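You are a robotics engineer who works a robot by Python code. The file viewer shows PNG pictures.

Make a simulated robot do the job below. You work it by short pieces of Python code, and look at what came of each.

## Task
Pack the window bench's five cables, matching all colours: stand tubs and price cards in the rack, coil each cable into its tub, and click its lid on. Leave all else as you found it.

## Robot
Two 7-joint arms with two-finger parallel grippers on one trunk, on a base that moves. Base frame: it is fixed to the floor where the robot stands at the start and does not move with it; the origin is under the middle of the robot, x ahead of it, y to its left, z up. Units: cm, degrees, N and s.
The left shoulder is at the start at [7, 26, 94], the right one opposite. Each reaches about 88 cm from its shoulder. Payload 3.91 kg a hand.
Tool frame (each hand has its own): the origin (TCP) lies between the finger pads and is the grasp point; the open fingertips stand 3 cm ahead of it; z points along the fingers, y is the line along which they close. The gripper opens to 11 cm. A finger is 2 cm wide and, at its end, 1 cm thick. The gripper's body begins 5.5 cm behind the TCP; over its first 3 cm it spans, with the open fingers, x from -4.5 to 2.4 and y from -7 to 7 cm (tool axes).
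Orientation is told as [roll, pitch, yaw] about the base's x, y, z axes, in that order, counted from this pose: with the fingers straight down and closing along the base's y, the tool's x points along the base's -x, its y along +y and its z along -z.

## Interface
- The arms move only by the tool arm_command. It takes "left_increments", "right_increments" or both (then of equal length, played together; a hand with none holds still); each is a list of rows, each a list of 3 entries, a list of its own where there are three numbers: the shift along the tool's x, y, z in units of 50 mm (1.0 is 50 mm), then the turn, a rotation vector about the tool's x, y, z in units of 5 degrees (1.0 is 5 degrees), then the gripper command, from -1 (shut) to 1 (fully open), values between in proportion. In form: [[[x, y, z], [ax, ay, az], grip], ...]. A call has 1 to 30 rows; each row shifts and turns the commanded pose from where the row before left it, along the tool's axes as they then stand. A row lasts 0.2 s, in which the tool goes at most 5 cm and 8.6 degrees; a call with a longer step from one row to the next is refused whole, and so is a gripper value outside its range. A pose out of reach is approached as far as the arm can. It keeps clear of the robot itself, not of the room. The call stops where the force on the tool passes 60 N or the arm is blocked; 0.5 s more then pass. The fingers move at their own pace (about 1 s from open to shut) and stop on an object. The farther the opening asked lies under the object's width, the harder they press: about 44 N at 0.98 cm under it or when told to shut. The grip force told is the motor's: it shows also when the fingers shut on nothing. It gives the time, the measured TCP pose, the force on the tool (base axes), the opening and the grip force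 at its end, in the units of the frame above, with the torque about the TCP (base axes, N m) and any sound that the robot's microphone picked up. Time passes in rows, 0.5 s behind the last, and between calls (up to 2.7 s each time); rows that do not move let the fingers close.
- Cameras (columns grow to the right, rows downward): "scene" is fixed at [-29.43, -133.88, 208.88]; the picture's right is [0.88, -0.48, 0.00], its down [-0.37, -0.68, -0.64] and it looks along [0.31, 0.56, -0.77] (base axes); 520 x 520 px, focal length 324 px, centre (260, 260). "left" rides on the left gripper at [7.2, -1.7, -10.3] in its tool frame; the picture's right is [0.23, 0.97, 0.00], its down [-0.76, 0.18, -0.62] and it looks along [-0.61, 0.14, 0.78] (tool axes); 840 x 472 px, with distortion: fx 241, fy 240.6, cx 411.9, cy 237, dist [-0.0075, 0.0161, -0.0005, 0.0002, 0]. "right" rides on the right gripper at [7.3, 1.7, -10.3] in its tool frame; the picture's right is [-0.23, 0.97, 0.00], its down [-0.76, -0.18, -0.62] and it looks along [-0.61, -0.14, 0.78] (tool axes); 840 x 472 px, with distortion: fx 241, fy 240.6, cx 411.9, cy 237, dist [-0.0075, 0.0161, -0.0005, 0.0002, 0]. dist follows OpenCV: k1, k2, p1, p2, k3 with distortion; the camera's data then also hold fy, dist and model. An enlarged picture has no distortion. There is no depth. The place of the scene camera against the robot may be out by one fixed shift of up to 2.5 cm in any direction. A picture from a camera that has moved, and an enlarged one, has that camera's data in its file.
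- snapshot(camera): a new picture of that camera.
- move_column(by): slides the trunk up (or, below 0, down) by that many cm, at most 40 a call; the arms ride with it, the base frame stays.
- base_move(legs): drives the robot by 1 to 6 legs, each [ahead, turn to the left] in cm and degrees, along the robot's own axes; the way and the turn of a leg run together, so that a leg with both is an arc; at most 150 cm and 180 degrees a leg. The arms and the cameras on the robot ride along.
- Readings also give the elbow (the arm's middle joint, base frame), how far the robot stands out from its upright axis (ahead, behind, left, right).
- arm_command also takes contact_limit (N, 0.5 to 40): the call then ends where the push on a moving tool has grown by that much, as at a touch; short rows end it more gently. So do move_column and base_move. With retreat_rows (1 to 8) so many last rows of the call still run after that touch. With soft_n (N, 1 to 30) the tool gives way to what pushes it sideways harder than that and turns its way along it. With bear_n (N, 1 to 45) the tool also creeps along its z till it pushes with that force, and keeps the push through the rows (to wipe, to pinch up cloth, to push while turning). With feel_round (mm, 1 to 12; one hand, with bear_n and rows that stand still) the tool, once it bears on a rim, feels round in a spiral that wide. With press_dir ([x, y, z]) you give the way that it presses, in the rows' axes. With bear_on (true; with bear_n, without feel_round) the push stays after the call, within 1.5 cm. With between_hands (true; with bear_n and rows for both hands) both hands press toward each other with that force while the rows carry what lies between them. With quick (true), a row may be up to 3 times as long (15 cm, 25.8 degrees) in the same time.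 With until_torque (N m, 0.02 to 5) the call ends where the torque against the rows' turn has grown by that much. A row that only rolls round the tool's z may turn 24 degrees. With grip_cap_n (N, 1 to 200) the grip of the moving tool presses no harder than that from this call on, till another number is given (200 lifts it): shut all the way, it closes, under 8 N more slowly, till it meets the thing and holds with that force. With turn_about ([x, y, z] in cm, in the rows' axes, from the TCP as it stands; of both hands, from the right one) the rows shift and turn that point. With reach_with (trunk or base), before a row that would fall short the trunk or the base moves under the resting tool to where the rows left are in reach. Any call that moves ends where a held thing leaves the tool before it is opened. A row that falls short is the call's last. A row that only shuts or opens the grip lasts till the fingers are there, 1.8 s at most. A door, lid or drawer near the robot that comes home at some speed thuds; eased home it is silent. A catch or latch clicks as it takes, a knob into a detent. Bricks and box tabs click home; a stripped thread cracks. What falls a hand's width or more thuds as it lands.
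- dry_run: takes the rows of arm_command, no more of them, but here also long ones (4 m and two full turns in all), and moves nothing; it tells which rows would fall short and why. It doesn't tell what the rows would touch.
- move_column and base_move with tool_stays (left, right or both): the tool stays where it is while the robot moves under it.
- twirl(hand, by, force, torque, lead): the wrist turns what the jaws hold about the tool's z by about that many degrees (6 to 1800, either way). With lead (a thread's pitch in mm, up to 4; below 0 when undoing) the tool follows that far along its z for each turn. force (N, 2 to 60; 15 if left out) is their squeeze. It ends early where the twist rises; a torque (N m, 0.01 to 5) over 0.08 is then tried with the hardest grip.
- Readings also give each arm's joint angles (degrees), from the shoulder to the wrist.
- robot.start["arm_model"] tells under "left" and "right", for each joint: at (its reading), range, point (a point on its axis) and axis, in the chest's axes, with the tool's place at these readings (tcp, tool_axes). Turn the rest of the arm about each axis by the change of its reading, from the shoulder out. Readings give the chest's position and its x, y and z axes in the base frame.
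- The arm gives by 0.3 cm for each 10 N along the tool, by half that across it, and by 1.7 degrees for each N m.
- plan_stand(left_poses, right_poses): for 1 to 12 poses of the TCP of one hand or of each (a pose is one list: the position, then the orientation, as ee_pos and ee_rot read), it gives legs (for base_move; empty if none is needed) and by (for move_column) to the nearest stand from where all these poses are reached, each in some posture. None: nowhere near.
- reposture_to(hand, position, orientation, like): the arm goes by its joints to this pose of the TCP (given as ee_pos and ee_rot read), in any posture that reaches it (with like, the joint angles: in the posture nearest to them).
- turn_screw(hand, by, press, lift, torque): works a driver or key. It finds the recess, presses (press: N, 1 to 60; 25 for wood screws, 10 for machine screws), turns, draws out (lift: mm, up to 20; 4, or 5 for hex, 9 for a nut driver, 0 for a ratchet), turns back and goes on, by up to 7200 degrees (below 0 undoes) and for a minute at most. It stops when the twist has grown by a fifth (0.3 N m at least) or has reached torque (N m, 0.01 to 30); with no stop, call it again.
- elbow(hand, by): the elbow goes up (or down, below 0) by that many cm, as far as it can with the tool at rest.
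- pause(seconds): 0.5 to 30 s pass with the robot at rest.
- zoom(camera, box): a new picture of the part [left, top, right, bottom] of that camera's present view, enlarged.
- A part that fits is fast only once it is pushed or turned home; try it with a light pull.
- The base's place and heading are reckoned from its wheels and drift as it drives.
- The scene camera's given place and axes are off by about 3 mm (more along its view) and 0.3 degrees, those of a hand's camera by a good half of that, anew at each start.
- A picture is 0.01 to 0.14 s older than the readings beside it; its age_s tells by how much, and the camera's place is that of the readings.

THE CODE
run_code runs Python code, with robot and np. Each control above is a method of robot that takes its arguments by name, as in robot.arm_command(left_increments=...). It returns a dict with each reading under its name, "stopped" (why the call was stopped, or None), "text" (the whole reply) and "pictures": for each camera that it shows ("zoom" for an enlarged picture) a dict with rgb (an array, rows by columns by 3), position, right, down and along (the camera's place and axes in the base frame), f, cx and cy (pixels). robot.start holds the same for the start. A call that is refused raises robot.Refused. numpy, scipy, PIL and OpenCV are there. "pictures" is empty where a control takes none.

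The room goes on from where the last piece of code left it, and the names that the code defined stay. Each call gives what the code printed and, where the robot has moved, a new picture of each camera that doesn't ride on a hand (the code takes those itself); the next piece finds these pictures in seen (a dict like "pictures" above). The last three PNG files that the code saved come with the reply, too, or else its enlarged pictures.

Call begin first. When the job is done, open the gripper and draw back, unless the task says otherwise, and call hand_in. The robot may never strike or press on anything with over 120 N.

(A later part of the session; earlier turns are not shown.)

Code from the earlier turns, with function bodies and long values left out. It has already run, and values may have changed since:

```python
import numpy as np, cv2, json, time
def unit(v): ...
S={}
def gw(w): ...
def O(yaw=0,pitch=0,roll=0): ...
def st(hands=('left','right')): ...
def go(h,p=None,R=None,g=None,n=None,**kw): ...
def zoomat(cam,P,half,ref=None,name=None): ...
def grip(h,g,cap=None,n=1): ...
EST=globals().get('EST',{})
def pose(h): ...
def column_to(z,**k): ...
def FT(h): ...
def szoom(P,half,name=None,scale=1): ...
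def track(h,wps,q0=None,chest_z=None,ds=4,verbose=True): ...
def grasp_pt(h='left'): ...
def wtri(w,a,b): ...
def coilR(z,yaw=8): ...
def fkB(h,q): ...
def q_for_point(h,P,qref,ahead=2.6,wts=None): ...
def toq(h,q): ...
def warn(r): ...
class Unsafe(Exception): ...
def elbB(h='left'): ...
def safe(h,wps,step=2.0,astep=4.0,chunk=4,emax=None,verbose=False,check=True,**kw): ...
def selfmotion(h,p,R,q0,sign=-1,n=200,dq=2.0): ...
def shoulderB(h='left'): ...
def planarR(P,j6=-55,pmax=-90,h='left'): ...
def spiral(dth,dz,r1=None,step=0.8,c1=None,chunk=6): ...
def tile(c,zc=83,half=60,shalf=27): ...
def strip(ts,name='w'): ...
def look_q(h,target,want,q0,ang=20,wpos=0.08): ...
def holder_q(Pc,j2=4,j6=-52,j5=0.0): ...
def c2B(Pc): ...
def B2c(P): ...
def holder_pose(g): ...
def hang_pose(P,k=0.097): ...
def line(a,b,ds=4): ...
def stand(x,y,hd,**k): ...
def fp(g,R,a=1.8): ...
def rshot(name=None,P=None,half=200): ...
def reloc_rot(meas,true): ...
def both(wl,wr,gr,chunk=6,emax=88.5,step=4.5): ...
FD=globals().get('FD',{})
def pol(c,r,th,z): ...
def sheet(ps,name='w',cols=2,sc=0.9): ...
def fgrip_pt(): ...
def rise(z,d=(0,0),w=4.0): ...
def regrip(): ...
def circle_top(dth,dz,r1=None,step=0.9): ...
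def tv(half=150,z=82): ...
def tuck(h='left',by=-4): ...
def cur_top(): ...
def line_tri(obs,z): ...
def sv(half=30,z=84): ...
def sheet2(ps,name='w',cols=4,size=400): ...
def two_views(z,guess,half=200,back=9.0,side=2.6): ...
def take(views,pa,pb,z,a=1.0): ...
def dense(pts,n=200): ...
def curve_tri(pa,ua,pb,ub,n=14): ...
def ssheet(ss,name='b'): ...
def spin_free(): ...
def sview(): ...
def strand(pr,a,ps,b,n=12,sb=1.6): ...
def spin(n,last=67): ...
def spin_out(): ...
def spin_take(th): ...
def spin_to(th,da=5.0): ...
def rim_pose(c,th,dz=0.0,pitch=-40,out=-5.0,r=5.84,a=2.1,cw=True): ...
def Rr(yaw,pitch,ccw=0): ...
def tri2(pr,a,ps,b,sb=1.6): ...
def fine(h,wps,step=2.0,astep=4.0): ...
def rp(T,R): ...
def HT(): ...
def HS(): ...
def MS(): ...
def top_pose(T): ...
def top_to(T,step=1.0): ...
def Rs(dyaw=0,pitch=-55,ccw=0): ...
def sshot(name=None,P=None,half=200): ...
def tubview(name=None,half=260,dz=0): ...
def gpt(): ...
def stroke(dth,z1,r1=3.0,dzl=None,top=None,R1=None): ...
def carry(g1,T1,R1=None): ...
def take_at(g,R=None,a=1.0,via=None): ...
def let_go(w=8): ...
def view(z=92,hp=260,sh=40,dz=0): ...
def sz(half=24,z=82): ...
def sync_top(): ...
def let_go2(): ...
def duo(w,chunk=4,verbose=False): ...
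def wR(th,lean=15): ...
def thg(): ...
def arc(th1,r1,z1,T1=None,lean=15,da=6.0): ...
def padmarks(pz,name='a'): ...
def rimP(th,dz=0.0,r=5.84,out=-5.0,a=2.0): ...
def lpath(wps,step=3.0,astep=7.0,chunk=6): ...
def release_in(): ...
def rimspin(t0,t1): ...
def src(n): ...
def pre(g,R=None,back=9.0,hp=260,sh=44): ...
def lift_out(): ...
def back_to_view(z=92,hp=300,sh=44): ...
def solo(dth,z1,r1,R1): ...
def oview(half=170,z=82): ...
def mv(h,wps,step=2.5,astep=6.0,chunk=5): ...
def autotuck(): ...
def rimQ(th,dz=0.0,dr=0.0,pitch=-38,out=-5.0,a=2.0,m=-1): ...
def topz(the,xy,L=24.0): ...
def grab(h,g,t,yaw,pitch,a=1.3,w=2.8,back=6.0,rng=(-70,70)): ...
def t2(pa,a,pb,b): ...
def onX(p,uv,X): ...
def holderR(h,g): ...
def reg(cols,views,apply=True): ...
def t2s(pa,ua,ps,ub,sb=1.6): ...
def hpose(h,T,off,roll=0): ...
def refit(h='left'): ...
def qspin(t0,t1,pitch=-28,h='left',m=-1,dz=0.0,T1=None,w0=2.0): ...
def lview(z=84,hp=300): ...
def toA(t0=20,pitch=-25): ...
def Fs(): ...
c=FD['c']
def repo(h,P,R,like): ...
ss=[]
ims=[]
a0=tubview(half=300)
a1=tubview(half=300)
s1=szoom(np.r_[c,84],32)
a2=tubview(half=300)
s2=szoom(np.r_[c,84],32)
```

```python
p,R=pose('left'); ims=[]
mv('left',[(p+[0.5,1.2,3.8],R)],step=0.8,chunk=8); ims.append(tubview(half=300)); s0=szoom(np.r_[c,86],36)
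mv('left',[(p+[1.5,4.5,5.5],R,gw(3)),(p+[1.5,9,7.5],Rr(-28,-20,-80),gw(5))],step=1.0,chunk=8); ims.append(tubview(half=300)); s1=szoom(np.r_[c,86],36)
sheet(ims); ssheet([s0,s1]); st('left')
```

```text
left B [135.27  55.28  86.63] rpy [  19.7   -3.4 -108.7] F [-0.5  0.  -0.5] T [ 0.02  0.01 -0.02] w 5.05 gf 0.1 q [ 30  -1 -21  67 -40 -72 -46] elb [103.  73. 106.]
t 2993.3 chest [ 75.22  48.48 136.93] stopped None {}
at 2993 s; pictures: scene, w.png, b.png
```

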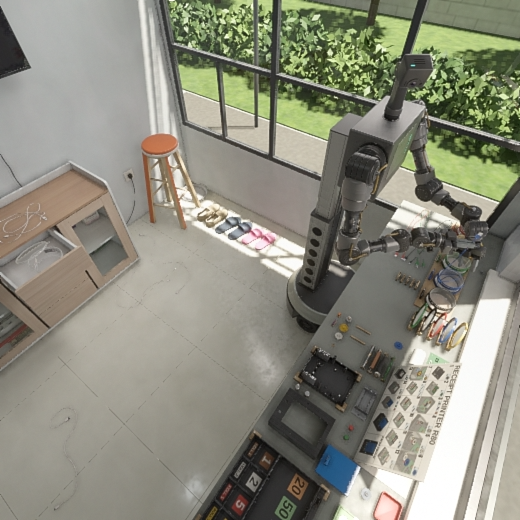

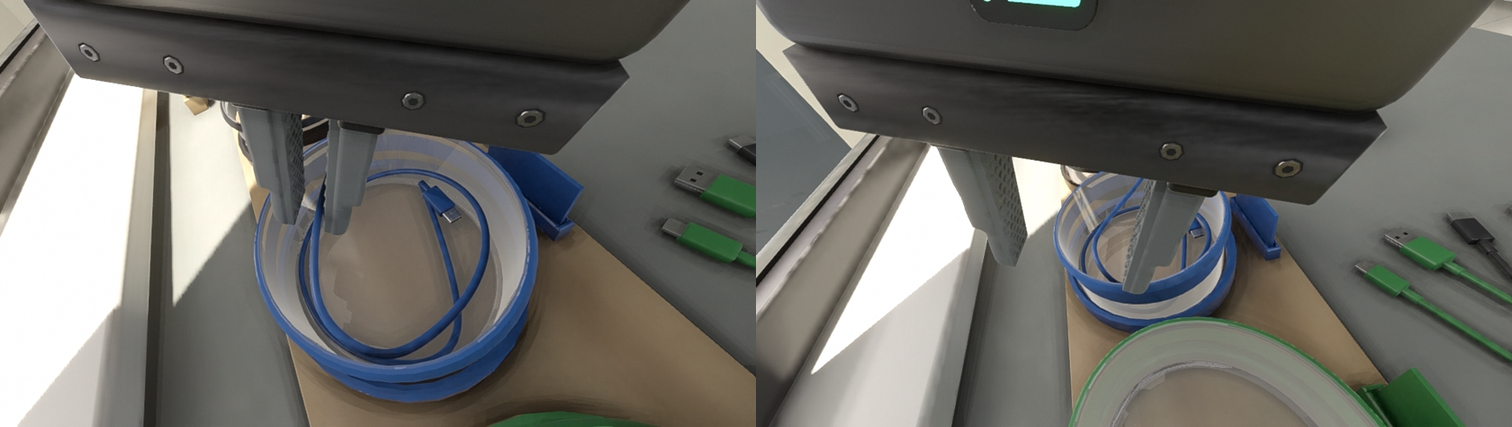

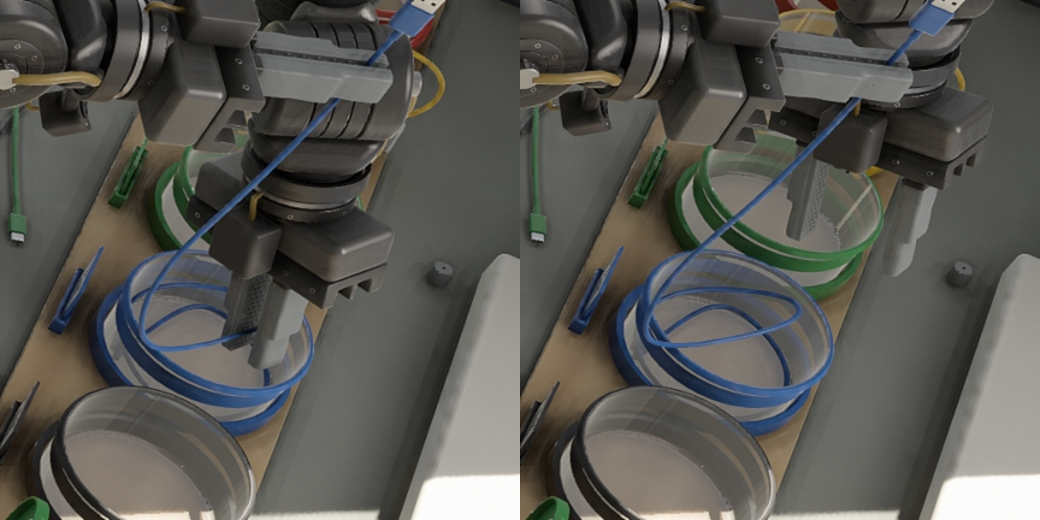

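```python
FD['hyaw']=40; top_to([131,43,107],step=0.8); s0=szoom(np.r_[c,86],36)
ims=qspin(20,115,pitch=-25,T1=[134,44,107]); c=FD['c']
mv('left',[([122,60,89],O(5,-30)),([120,61,93],O(-35,-42),gw(9))],step=2.5,astep=7); tuck('left',-4)
pr=zoomat('left',np.r_[c,86],330,name='a'); ps=szoom(np.r_[c,88],40,'c',1.6); sheet(ims); st()
```

```text
spin 20 115 total 715 w 0.66 F [ 6.3 -1.8  1.3] top [134.  44. 107.] c [132.52  48.82]
  tuck left [85.7 81.7 99.8] -> [85.  78.6 99.3] [ -1   7  -5 117 -62 -62  41]
left B [120.05  61.16  93.19] rpy [  0.  -41.8 -35.2] F [0.5 0.3 0.1] T [-0.02 -0.01  0.01] w 8.98 gf 0.0 q [ -1   7  -5 117 -62 -62  41] elb [85. 79. 99.]
right B [133.39  42.61 106.99] rpy [  4.9 -89.7  60.7] F [-0.2 -0.6  0.1] T [-0.   -0.01 -0.02] w 0.28 gf 12.6 q [ 31  28 -44  90 -26  14  39] elb [101.   6. 109.]
t 3018.7 chest [ 75.21  48.59 137.03] stopped None {}
at 3019 s; pictures: scene, a.png, c.png, w.png
```

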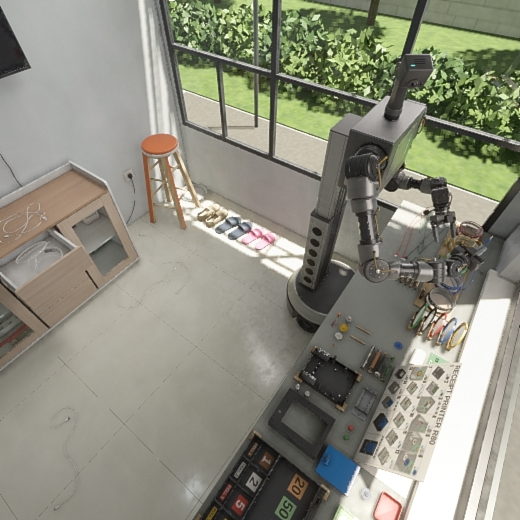

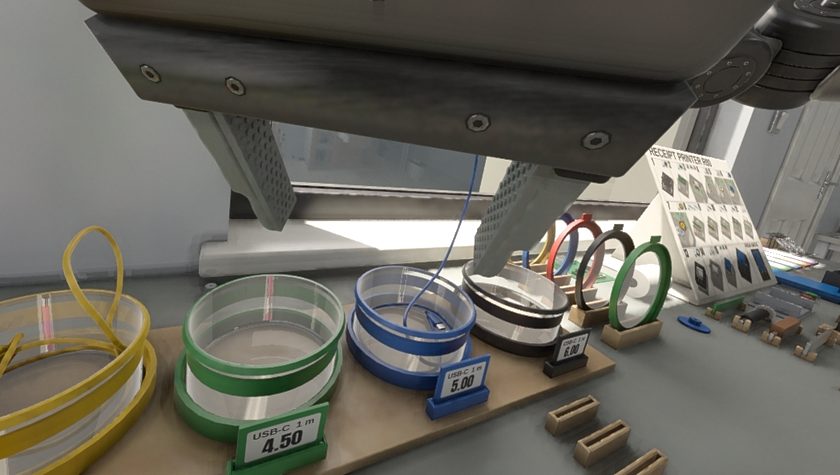

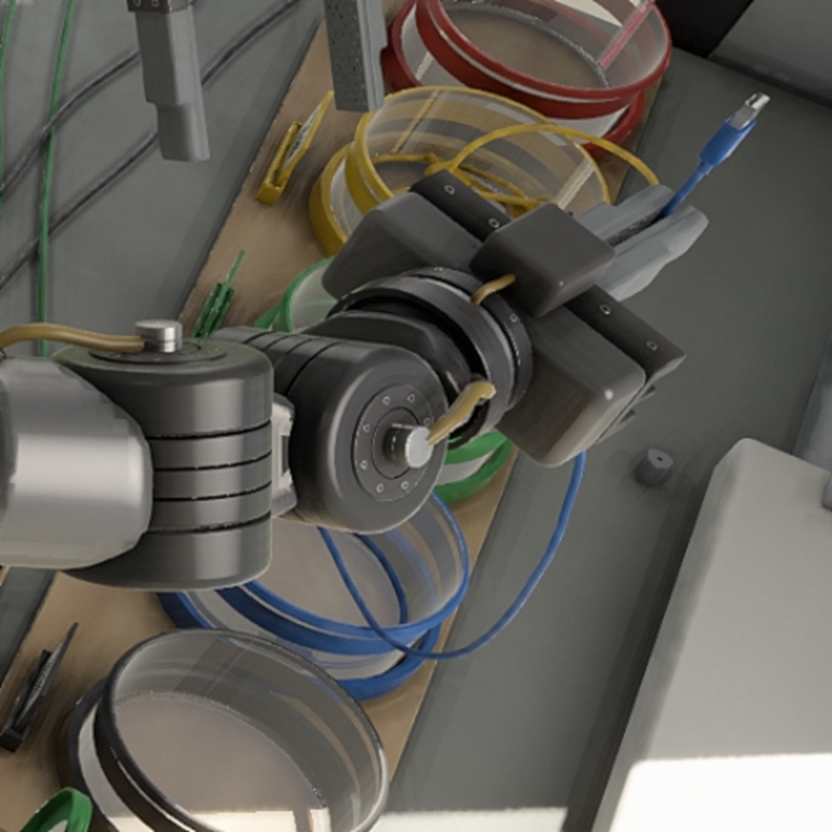

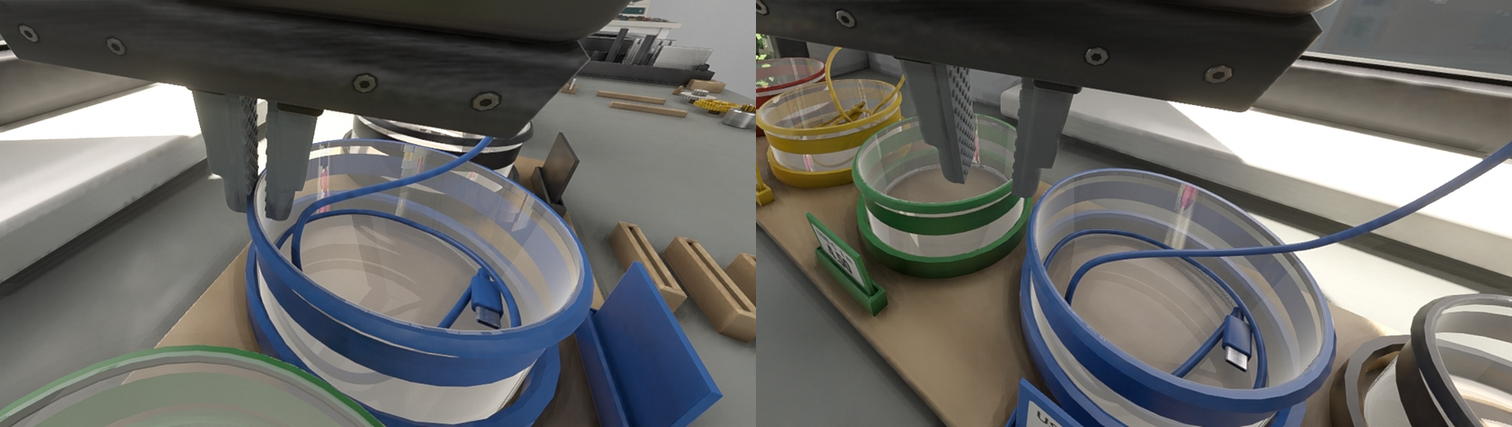

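```python
FD['hyaw']=10; top_to([129,44.5,107.5],step=0.7)
mv('left',[([121,62,94],O(-42,-42),gw(10))],step=2.5,astep=7)
pr=zoomat('left',np.r_[c,85],280,name='a'); ps=szoom(np.r_[c,88],36,'c',1.6); st()
```

```text
left B [120.98  62.02  93.93] rpy [ -0.2 -41.9 -41.9] F [-0.1  0.  -0.3] T [-0.    0.01  0.  ] w 10.02 gf 0.0 q [  5  12  -5 115 -74 -55  50] elb [ 88.  82. 100.]
right B [127.82  43.59 107.5 ] rpy [ -3.7 -89.9  40.1] F [ 0.8 -0.  -0.5] T [ 0.02 -0.   -0.01] w 0.28 gf 13.1 q [  9  20 -40 113   3 -18  20] elb [ 90.  12. 101.]
t 3024.6 chest [ 75.17  48.39 136.97] stopped None {}
at 3025 s; pictures: scene, a.png, c.png
```

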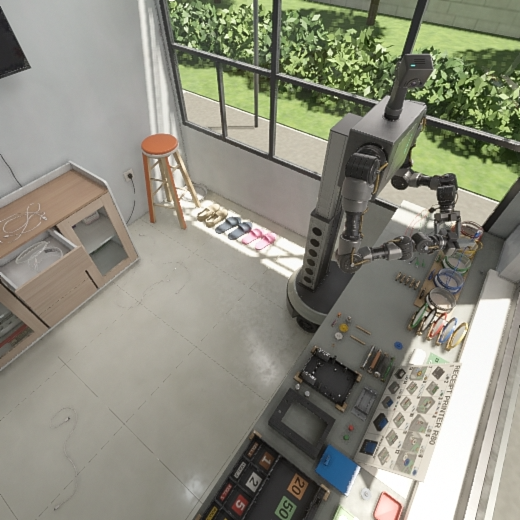

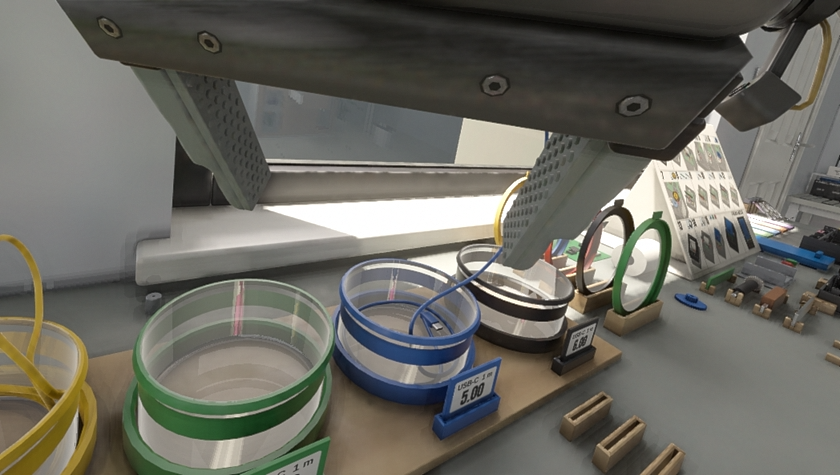

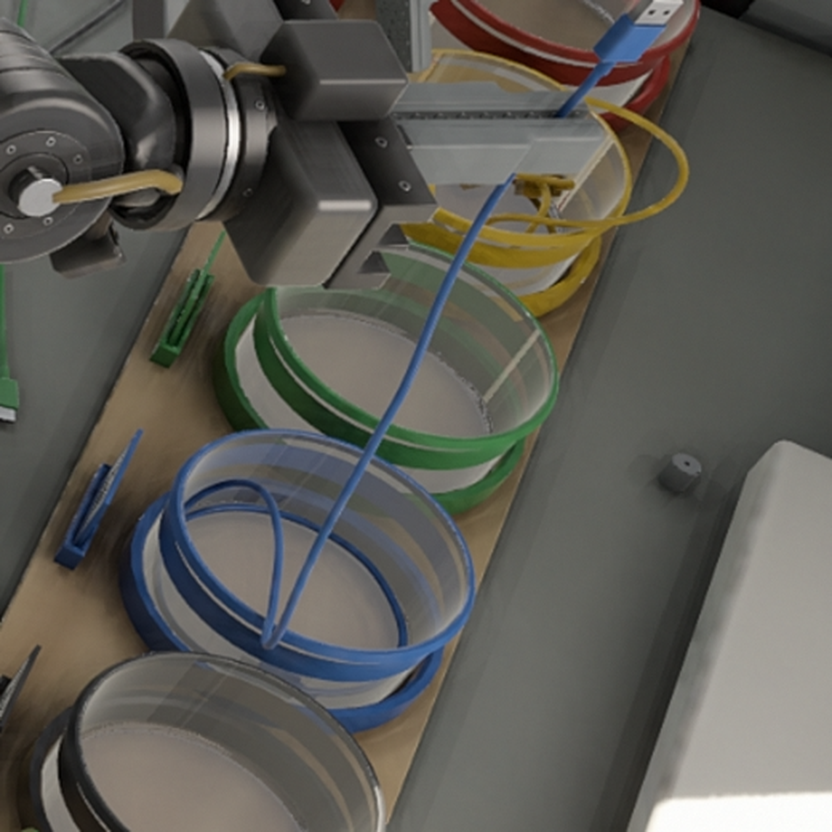

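```python
def RT(psi,e,h,tt=(-1,0,0)):
    """hand leaning toward heading h whose clamp (tool direction tt) points along heading psi, elevation e"""
    t=np.array([np.cos(np.radians(e))*np.cos(np.radians(psi)),np.cos(np.radians(e))*np.sin(np.radians(psi)),np.sin(np.radians(e))]); tt=unit(np.array(tt,float))
    ps_=np.radians(np.arange(-30,120,0.25)); Z=np.c_[np.sin(ps_)*np.cos(np.radians(h)),np.sin(ps_)*np.sin(np.radians(h)),-np.cos(ps_)]
    z=Z[np.argmin(np.abs(Z@t-tt[2]))]; x=-unit(t-(t@z)*z); return np.c_[x,np.cross(z,x),z]
def rgo(h,g,R,a=1.5,step=0.9,astep=4.5):
    mv(h,[(fp(g,R,a),R)],step=step,astep=astep,chunk=8)
    if h==HT(): sync_top()
mv('left',[([118,68,96],O(-48,-45))],step=2.5,astep=7)
plan=[(pol(c,4,205,103),RT(130,70,70)),(pol(c,4,160,96),RT(75,55,52)),(pol(c,4,115,89),RT(15,40,30)),(pol(c,3.6,85,83.5),RT(-30,25,15)),(pol(c,3.2,70,79),RT(-60,10,0))]
track('right',[pose('right')]+[(fp(g,R,1.5),R) for g,R in plan])
ss=[];ims=[]
for g,R in plan[:2]:
    rgo('right',g,R); ss.append(szoom(np.r_[c,86],36)); ims.append(zoomat('left',np.r_[c,84],220)); ims.append(zoomat('right',np.r_[c,84],380))
ssheet(ss); sheet(ims)
```

```text
[127.82  43.59 107.5 ] [ -4. -90.  40.] [  9.  19. -39. 113.   2. -18.  20.] m 26.0 e 0.0 0.0 elb [ 90.  12. 101.]
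[127.92  45.61 103.27] [-59. -70. 130.] [ 31.  30. -51.  97. -27.   4.  23.] m 37.0 e 0.0 0.0 elb [101.   6. 109.]
[127.51  49.06  96.81] [-19. -55.  75.] [ 32.  23. -59. 101. -23. -35.  35.] m 30.0 e 0.0 0.0 elb [102.  10. 107.]
[129.51  51.82  90.13] [ 10. -40.  15.] [ 26.   6. -54.  87. -13. -60.  52.] m 13.0 e 0.0 0.0 elb [100.  21. 104.]
[131.56  52.06  84.75] [ 23. -25. -30.] [ 24.  -5. -50.  70.   8. -62.  69.] m 2.0 e 0.0 0.0 elb [ 99.  28. 104.]
[132.64  51.7   80.41] [ 17. -10. -60.] [ 43.  -7. -64.  45. -33. -56. 149.] m 0.0 e 0.5 1.3 elb [108.  30. 111.]
at 3034 s; pictures: scene, b.png, w.png
```

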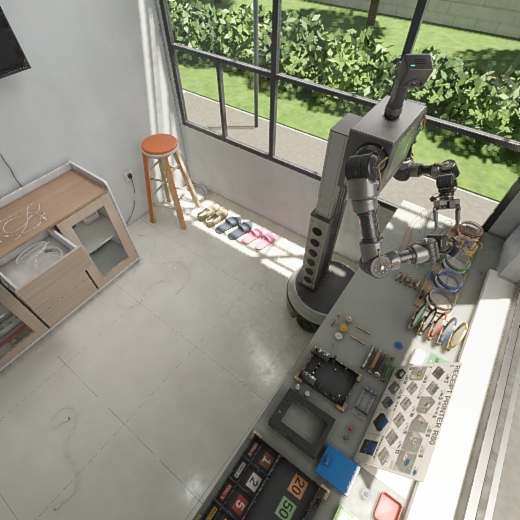

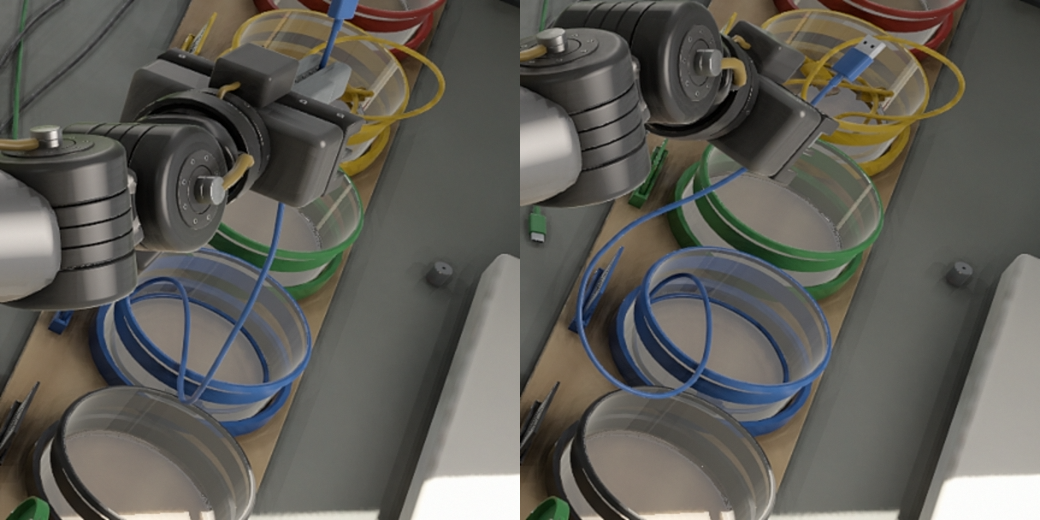

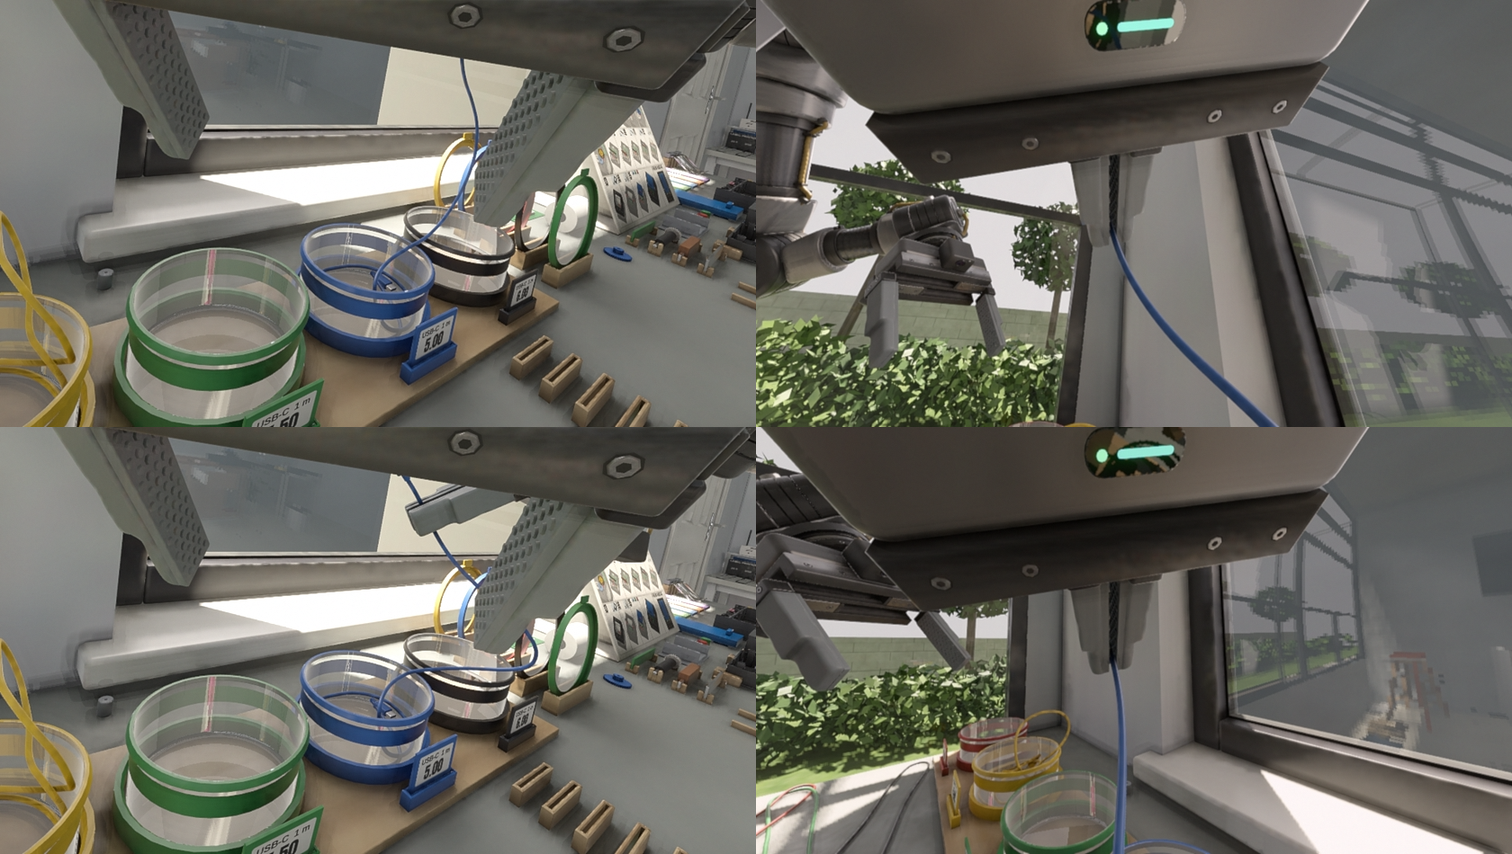

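```python
mv('left',[([116,71,97],O(-50,-45))],step=2.5,astep=7)
plan=[(np.array([132,54,93]),RT(25,45,35)),(np.array([135.5,54,89.5]),RT(-15,32,20))]
track('right',[pose('right')]+[(fp(g,R,1.5),R) for g,R in plan])
ss=[];ims=[]
for g,R in plan[:2]:
    rgo('right',g,R); ss.append(szoom(np.r_[c,85],32)); ims.append(zoomat('left',np.r_[c,84],180)); ims.append(zoomat('right',np.r_[c,82],380))
ssheet(ss); sheet(ims); st('right')
```

```text
Traceback (most recent call last):
  File "code388", line 1, in <module>
    mv('left',[([116,71,97],O(-50,-45))],step=2.5,astep=7)
    ~~^^^^^^^^^^^^^^^^^^^^^^^^^^^^^^^^^^^^^^^^^^^^^^^^^^^^
Unsafe: left elbow [ 85.21  91.65 103.01]
at 3036 s; pictures: scene
```

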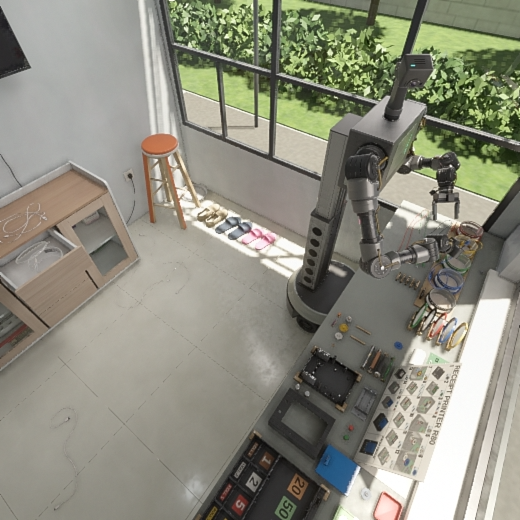

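```python
go('left',[119,68,97],O(-42,-45),quiet=True); tuck('left',-3); st('left')
plan=[(np.array([132,54,93]),RT(25,45,35)),(np.array([135.5,54,89.5]),RT(-15,32,20))]
track('right',[pose('right')]+[(fp(g,R,1.5),R) for g,R in plan])
ss=[];ims=[]
for g,R in plan[:2]:
    rgo('right',g,R); ss.append(szoom(np.r_[c,85],32)); ims.append(zoomat('left',np.r_[c,84],180)); ims.append(zoomat('right',np.r_[c,82],380))
ssheet(ss); sheet(ims); st('right')
```

```text
tuck left [ 87.4  90.5 102.8] -> [ 87.3  86.8 101.5] [  3  19   3 123 -83 -44  60]
left B [118.89  68.01  97.03] rpy [ -0.2 -45.1 -42. ] F [-0.3 -0.4 -1.1] T [-0.02  0.    0.  ] w 10.02 gf 0.1 q [  3  19   3 123 -83 -44  60] elb [ 87.  87. 102.]
t 3037.8 chest [ 75.16  48.47 137.01] stopped None {}
[127.48  49.07  96.8 ] [-19. -55.  75.] [ 30.  22. -56. 101. -25. -35.  33.] m 29.0 e 0.0 0.0 elb [101.  11. 107.]
[131.12  53.39  94.05] [  7. -45.  25.] [ 29.   6. -51.  89. -19. -57.  49.] m 13.0 e 0.0 0.0 elb [102.  21. 105.]
[134.65  53.69  90.69] [ 20. -32. -15.] [ 29.  -5. -47.  74.  -0. -64.  60.] m 2.0 e 0.0 0.0 elb [102.  28. 105.]
right B [134.7   53.71  90.69] rpy [ 20.3 -32.  -15. ] F [ 0.3 -0.1  0.8] T [-0.03  0.   -0.02] w 0.28 gf 13.4 q [ 29  -5 -48  74   0 -64  59] elb [102.  28. 105.]
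t 3042.8 chest [ 75.16  48.55 136.94] stopped None {}
at 3043 s; pictures: scene, b.png, w.png
```

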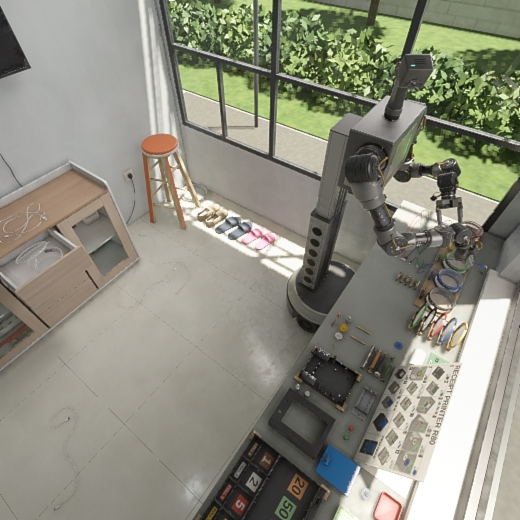

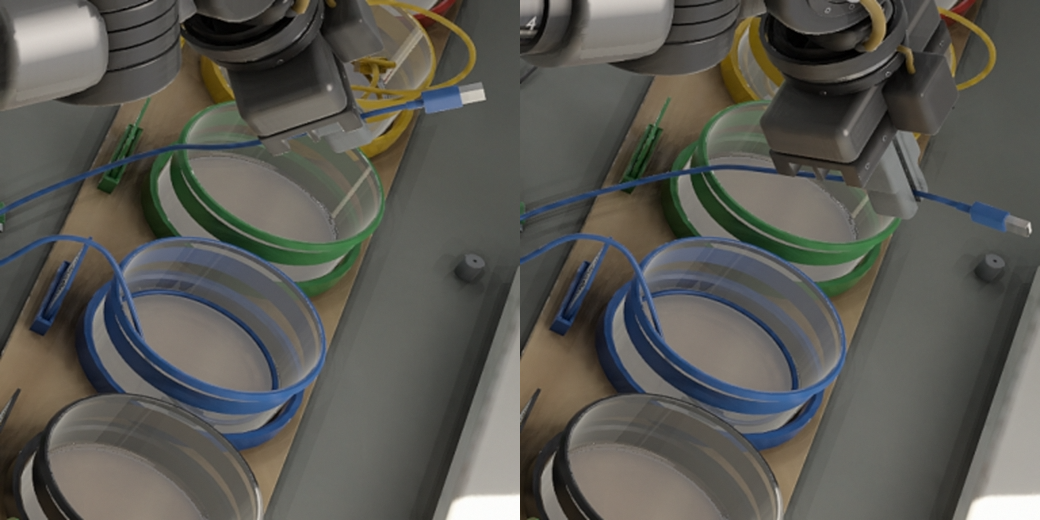

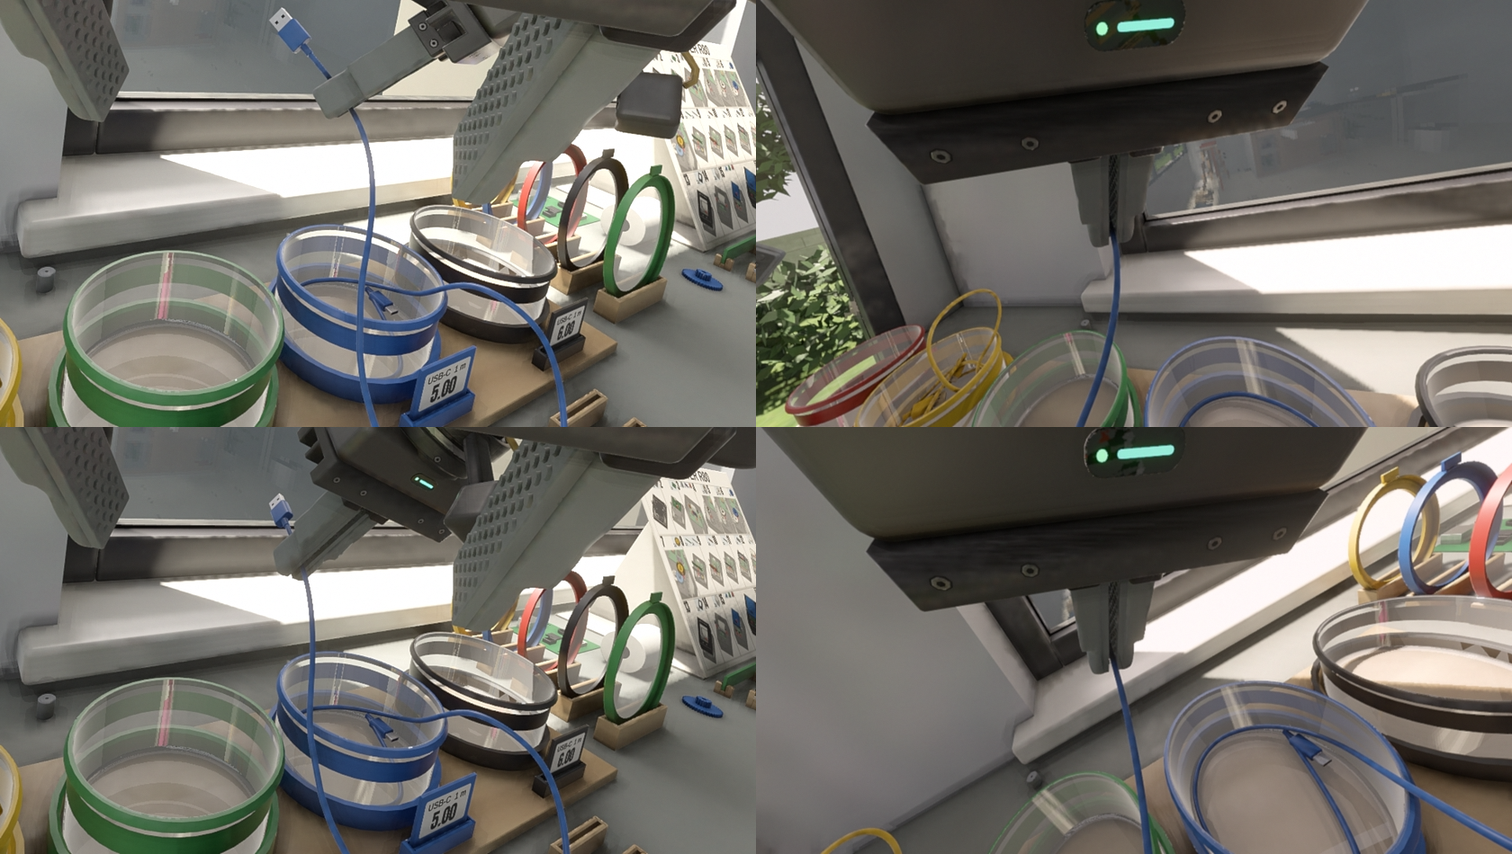

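```python
s0=szoom([122,48,80],50)
rgo('right',[131,51,99],RT(20,60,30),step=1.2); rgo('right',[129,49,110],top_pose([129,49,110])[1],step=1.2); s1=szoom([125,48,88],50)
FD['hyaw']=0; top_to([129,48.5,125],step=1.2); top_to([130,48.5,138],step=1.0); s2=szoom(np.r_[c,88],44)
ssheet([s0,s1,s2]); a=zoomat('left',np.r_[c,86],260,name='a')
```

```text
at 3058 s; pictures: scene, b.png, a.png
```

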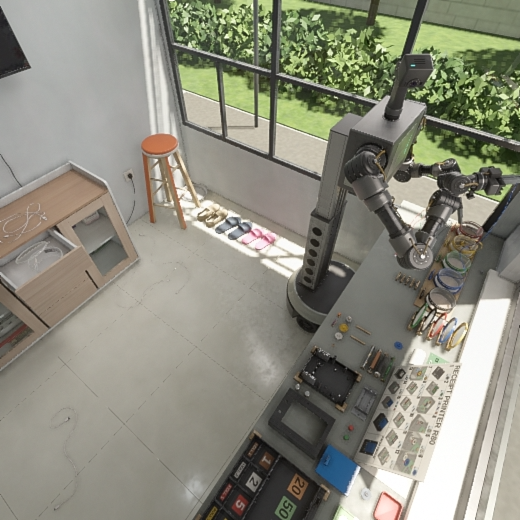

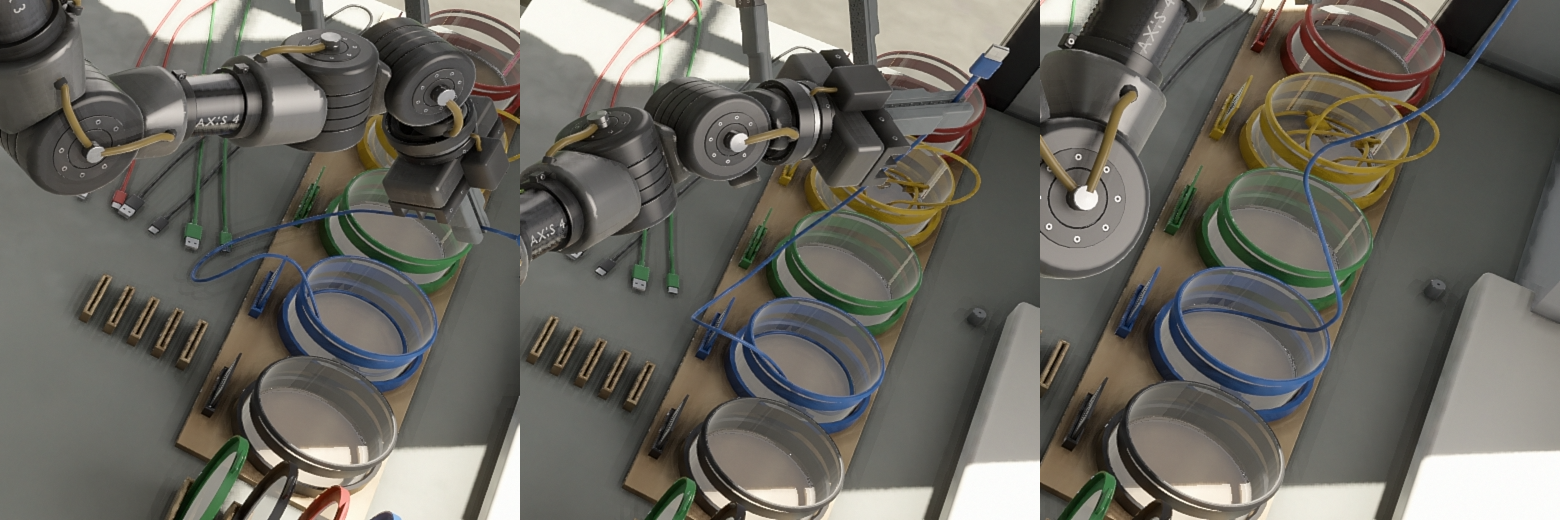

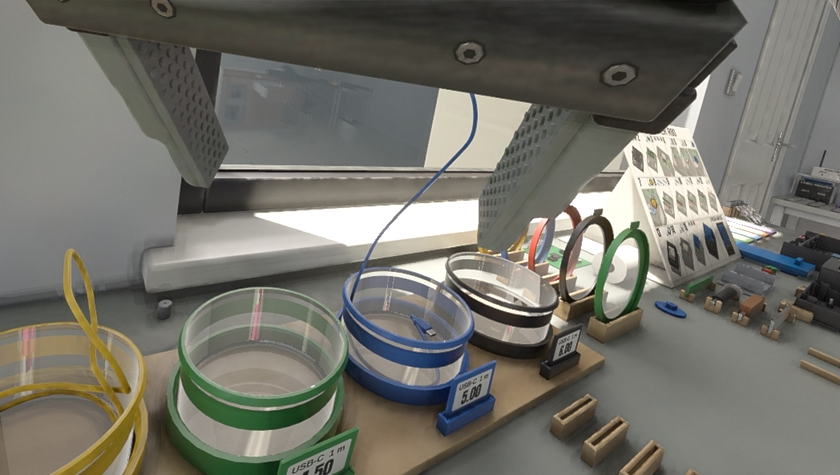

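```python
column_to(142.5,tool_stays='both'); EST.clear(); sync_top(); autotuck()
mv('left',[([117,57,98],O(-22,-52),gw(10))],step=2.5,astep=7); tuck('left',-4)
pr=zoomat('left',[132,48,92],330,name='a'); ps=szoom(np.r_[c,94],44,'c',1.6); st()
```

```text
tuck left [ 73.9  71.8 105.8] -> [ 76.5  77.8 105.2] [-13   7 -32 120  14 -52  -6]
left B [117.01  57.16  98.12] rpy [ -0.3 -51.8 -21.7] F [ 0.2  0.6 -0.4] T [-0.   -0.01 -0.03] w 10.02 gf 0.0 q [-13   7 -32 120  14 -52  -6] elb [ 76.  78. 105.]
right B [128.88  47.59 137.87] rpy [ 179.7  -81.2 -148. ] F [ 0.1  0.4 -0.2] T [-0.01 -0.   -0.02] w 0.27 gf 12.7 q [ 44  16 -62 130  33 -54  17] elb [108.  14. 116.]
t 3063.6 chest [ 75.17  48.34 142.45] stopped None {}
at 3065 s; pictures: scene, a.png, c.png
```

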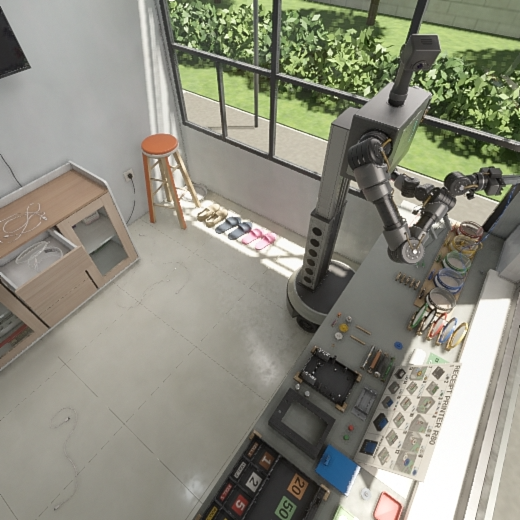

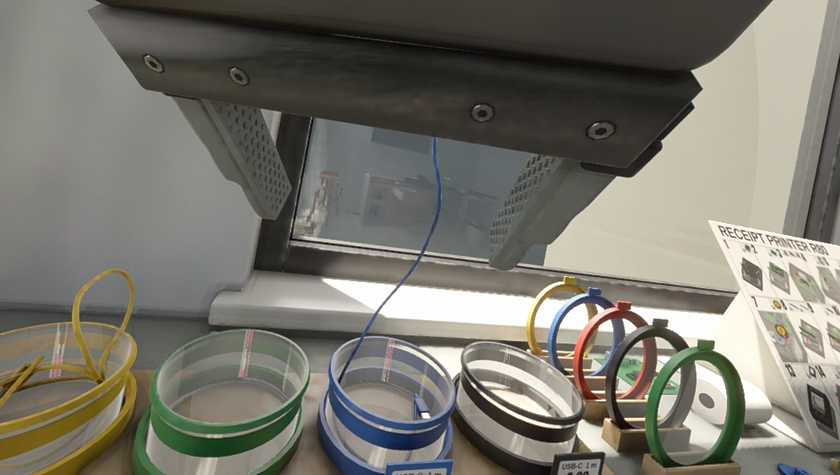

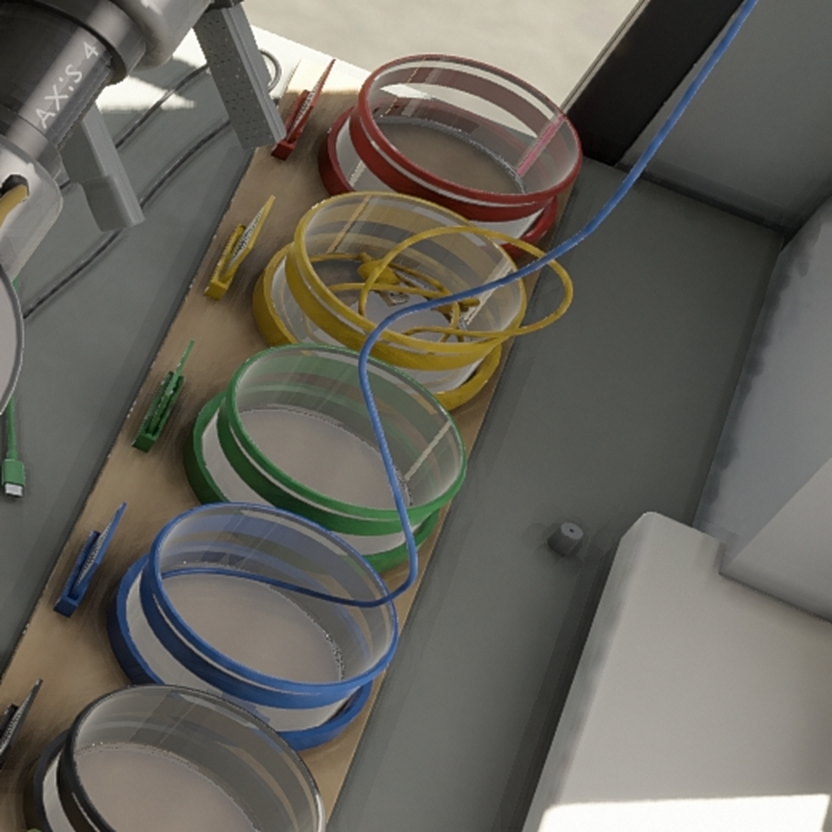

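```python
cv=strand(pr,[(340,383),(349,360),(364,333),(383,305),(403,280),(418,260),(431,233),(439,205),(438,175),(435,140)],ps,[(300,587),(340,600),(375,604),(402,592),(413,570),(408,530),(395,480),(377,425),(364,380),(368,345),(392,318),(440,302),(500,283),(560,250),(610,207),(660,135)],n=20)
```

```text
[[134.8  53.1  76.9   0.    0.    5.2  58.1]
 [135.7  52.7  77.7   0.    1.3   5.4  47.6]
 [136.3  52.2  78.7   0.    2.5   5.5  39.4]
 [136.6  51.6  79.9   0.    3.9   5.4  32.8]
 [136.6  51.   81.2   0.    5.3   5.1  27.1]
 [136.5  50.5  82.6   0.1   6.9   4.8  21.6]
 [136.2  49.9  84.1   0.    8.5   4.3  16.6]
 [135.4  49.5  85.8   0.   10.4   3.4  13.2]
 [134.5  49.   87.4   0.   12.2   2.5   8.2]
 [133.6  48.6  88.9   0.   14.    1.6 358.1]
 [132.7  48.4  90.4   0.   15.8   0.7 332.9]
 [131.5  48.4  92.    0.   17.8   0.6 207.9]
 [130.   48.7  93.5   0.   20.    2.  179.6]
 [129.1  48.9  94.9   0.   21.6   2.9 176.1]
 [128.5  49.1  96.2   0.   23.1   3.6 174.1]
 [128.4  49.2  97.4   0.   24.3   3.7 171.7]
 [128.6  49.4  98.5   0.1  25.5   3.5 168.1]
 [129.3  49.4  99.7   0.1  26.8   2.8 164.4]
 [130.2  49.4 100.9   0.   28.4   1.9 158.2]
 [131.1  49.4 102.3   0.   30.    1.2 142.5]]
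at 3065 s; pictures: none, as the robot has not moved
```

```python
g=np.array([132.9,48.45,90.0]); R=O(-72,-58)
mv('left',[([124,60,96],O(-50,-55),gw(6)),(fp(g,R,1.2)-8*R[:,2],R)],step=2.5,astep=6); mv('left',[(fp(g,R,1.2),R)],step=1.2,chunk=8)
a0=zoomat('left',g,220); grip('left',-1,cap=15,n=2); print(S['left_gripper_width']); FD['a']=1.2
top_to([132.6,48.5,138],step=0.7); s0=szoom(np.r_[c,100],50)
def stretch(F=4.0,up=8):
    h=HT(); p,R=pose(h); r=go(h,p+[0,0,up],R,step=0.3,quiet=True,contact_limit=F); EST.clear(); sync_top()
    print('stretch',r['stopped'],'top',FD['top'].round(2),'F',FT(h)[0].round(1),FT(HS())[0].round(1),S['left_gripper_width'],S['right_gripper_width'])
if S['left_gripper_width']>0.12: stretch()
s1=szoom(np.r_[c,100],50); ssheet([s0,s1]); sheet([a0,zoomat('left',g,260)])
```

```text
0.27
stretch stopped in row 17 (right hand): the force on the tool changed by as much as was asked; the commanded pose now lies on the row's line, as far along as the tool got top [132.5   48.36 142.44] F [-0.6 -0.6 -1.8] [-0.4  0.4  1.2] 0.27 0.27
at 3083 s; pictures: scene, b.png, w.png
```

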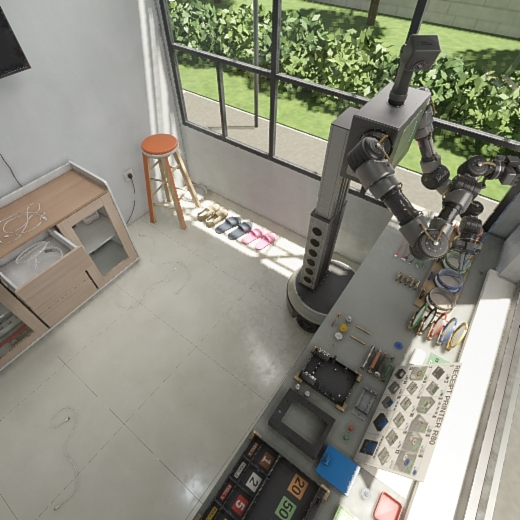

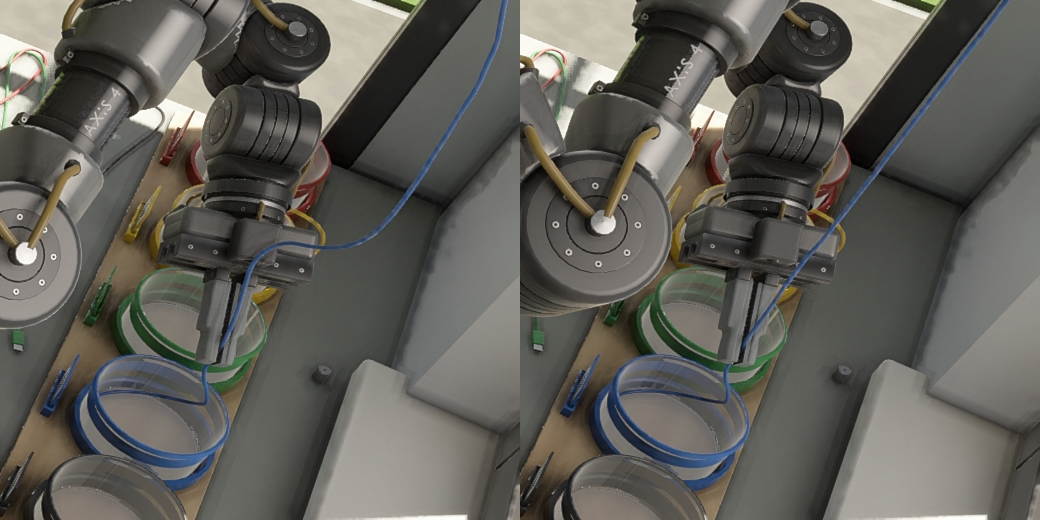

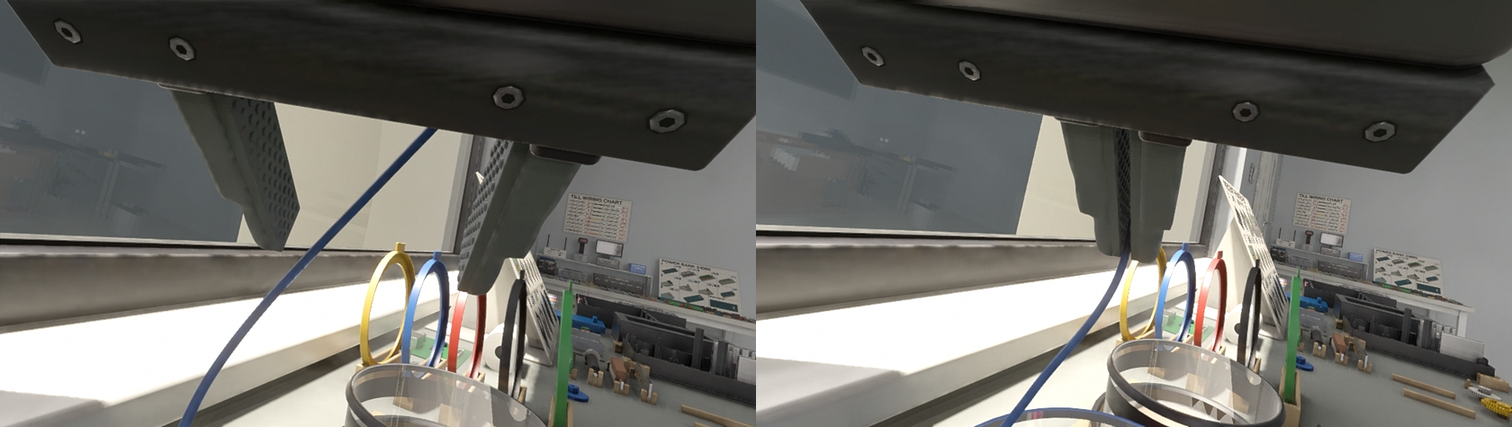

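```python
top_to(FD['top']-[0,0,1.5]); s0=szoom(np.r_[c,100],50)
p,R=pose('left'); tt=R.T@np.array([0,0,1.]); print(tt); FD['tt']=tt
ss=[s0]; ims=[]
carry(pol(c,3.3,-25,86),[133,46,136.5],RT(-95,55,-50,tt)); ss.append(szoom(np.r_[c,84],32)); ims.append(tubview(half=300)); st('left')
column_to(136,tool_stays='both'); EST.clear(); sync_top(); autotuck()
carry(pol(c,3.5,-48,81),[131.5,45,130.5],Rr(-28,-17,-102)); ss.append(szoom(np.r_[c,84],32)); ims.append(tubview(half=300)); st('left')
carry(pol(c,3.2,-55,78),[130.5,45.5,127],Rr(-28,-15,-112)); ims.append(tubview(half=300)); st('left')
ssheet(ss); sheet(ims); szoom(np.r_[c,95],50,'c',1.2);
```

```text
[-0.85 -0.   -0.53]
left B [134.69  47.77  87.08] rpy [ 14.2 -24.4 -81.7] F [ 1.  -0.3 -0.1] T [-0.03 -0.01 -0.03] w 0.27 gf 17.2 q [ 35  -1 -38  51 -37 -44  -6] elb [106.  72. 113.]
t 3088.4 chest [ 75.13  48.54 142.36] stopped None {}
left B [134.08  46.28  82.16] rpy [  16.6    3.5 -129.5] F [-0.5  0.4  0.3] T [-0.03  0.04  0.04] w 0.27 gf 16.6 q [ 47  -4 -59  44 -46 -48 -32] elb [110.  69. 112.]
t 3096.7 chest [ 75.17  48.45 136.09] stopped None {}
left B [133.64  46.16  79.17] rpy [  14.     5.6 -139.3] F [ 0.1 -0.5  0.3] T [0.01 0.   0.  ] w 0.27 gf 16.6 q [ 49  -8 -64  32 -42 -41 -44] elb [111.  66. 112.]
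t 3099.8 chest [ 75.27  48.43 136.17] stopped None {}
at 3100 s; pictures: scene, b.png, w.png, c.png
```

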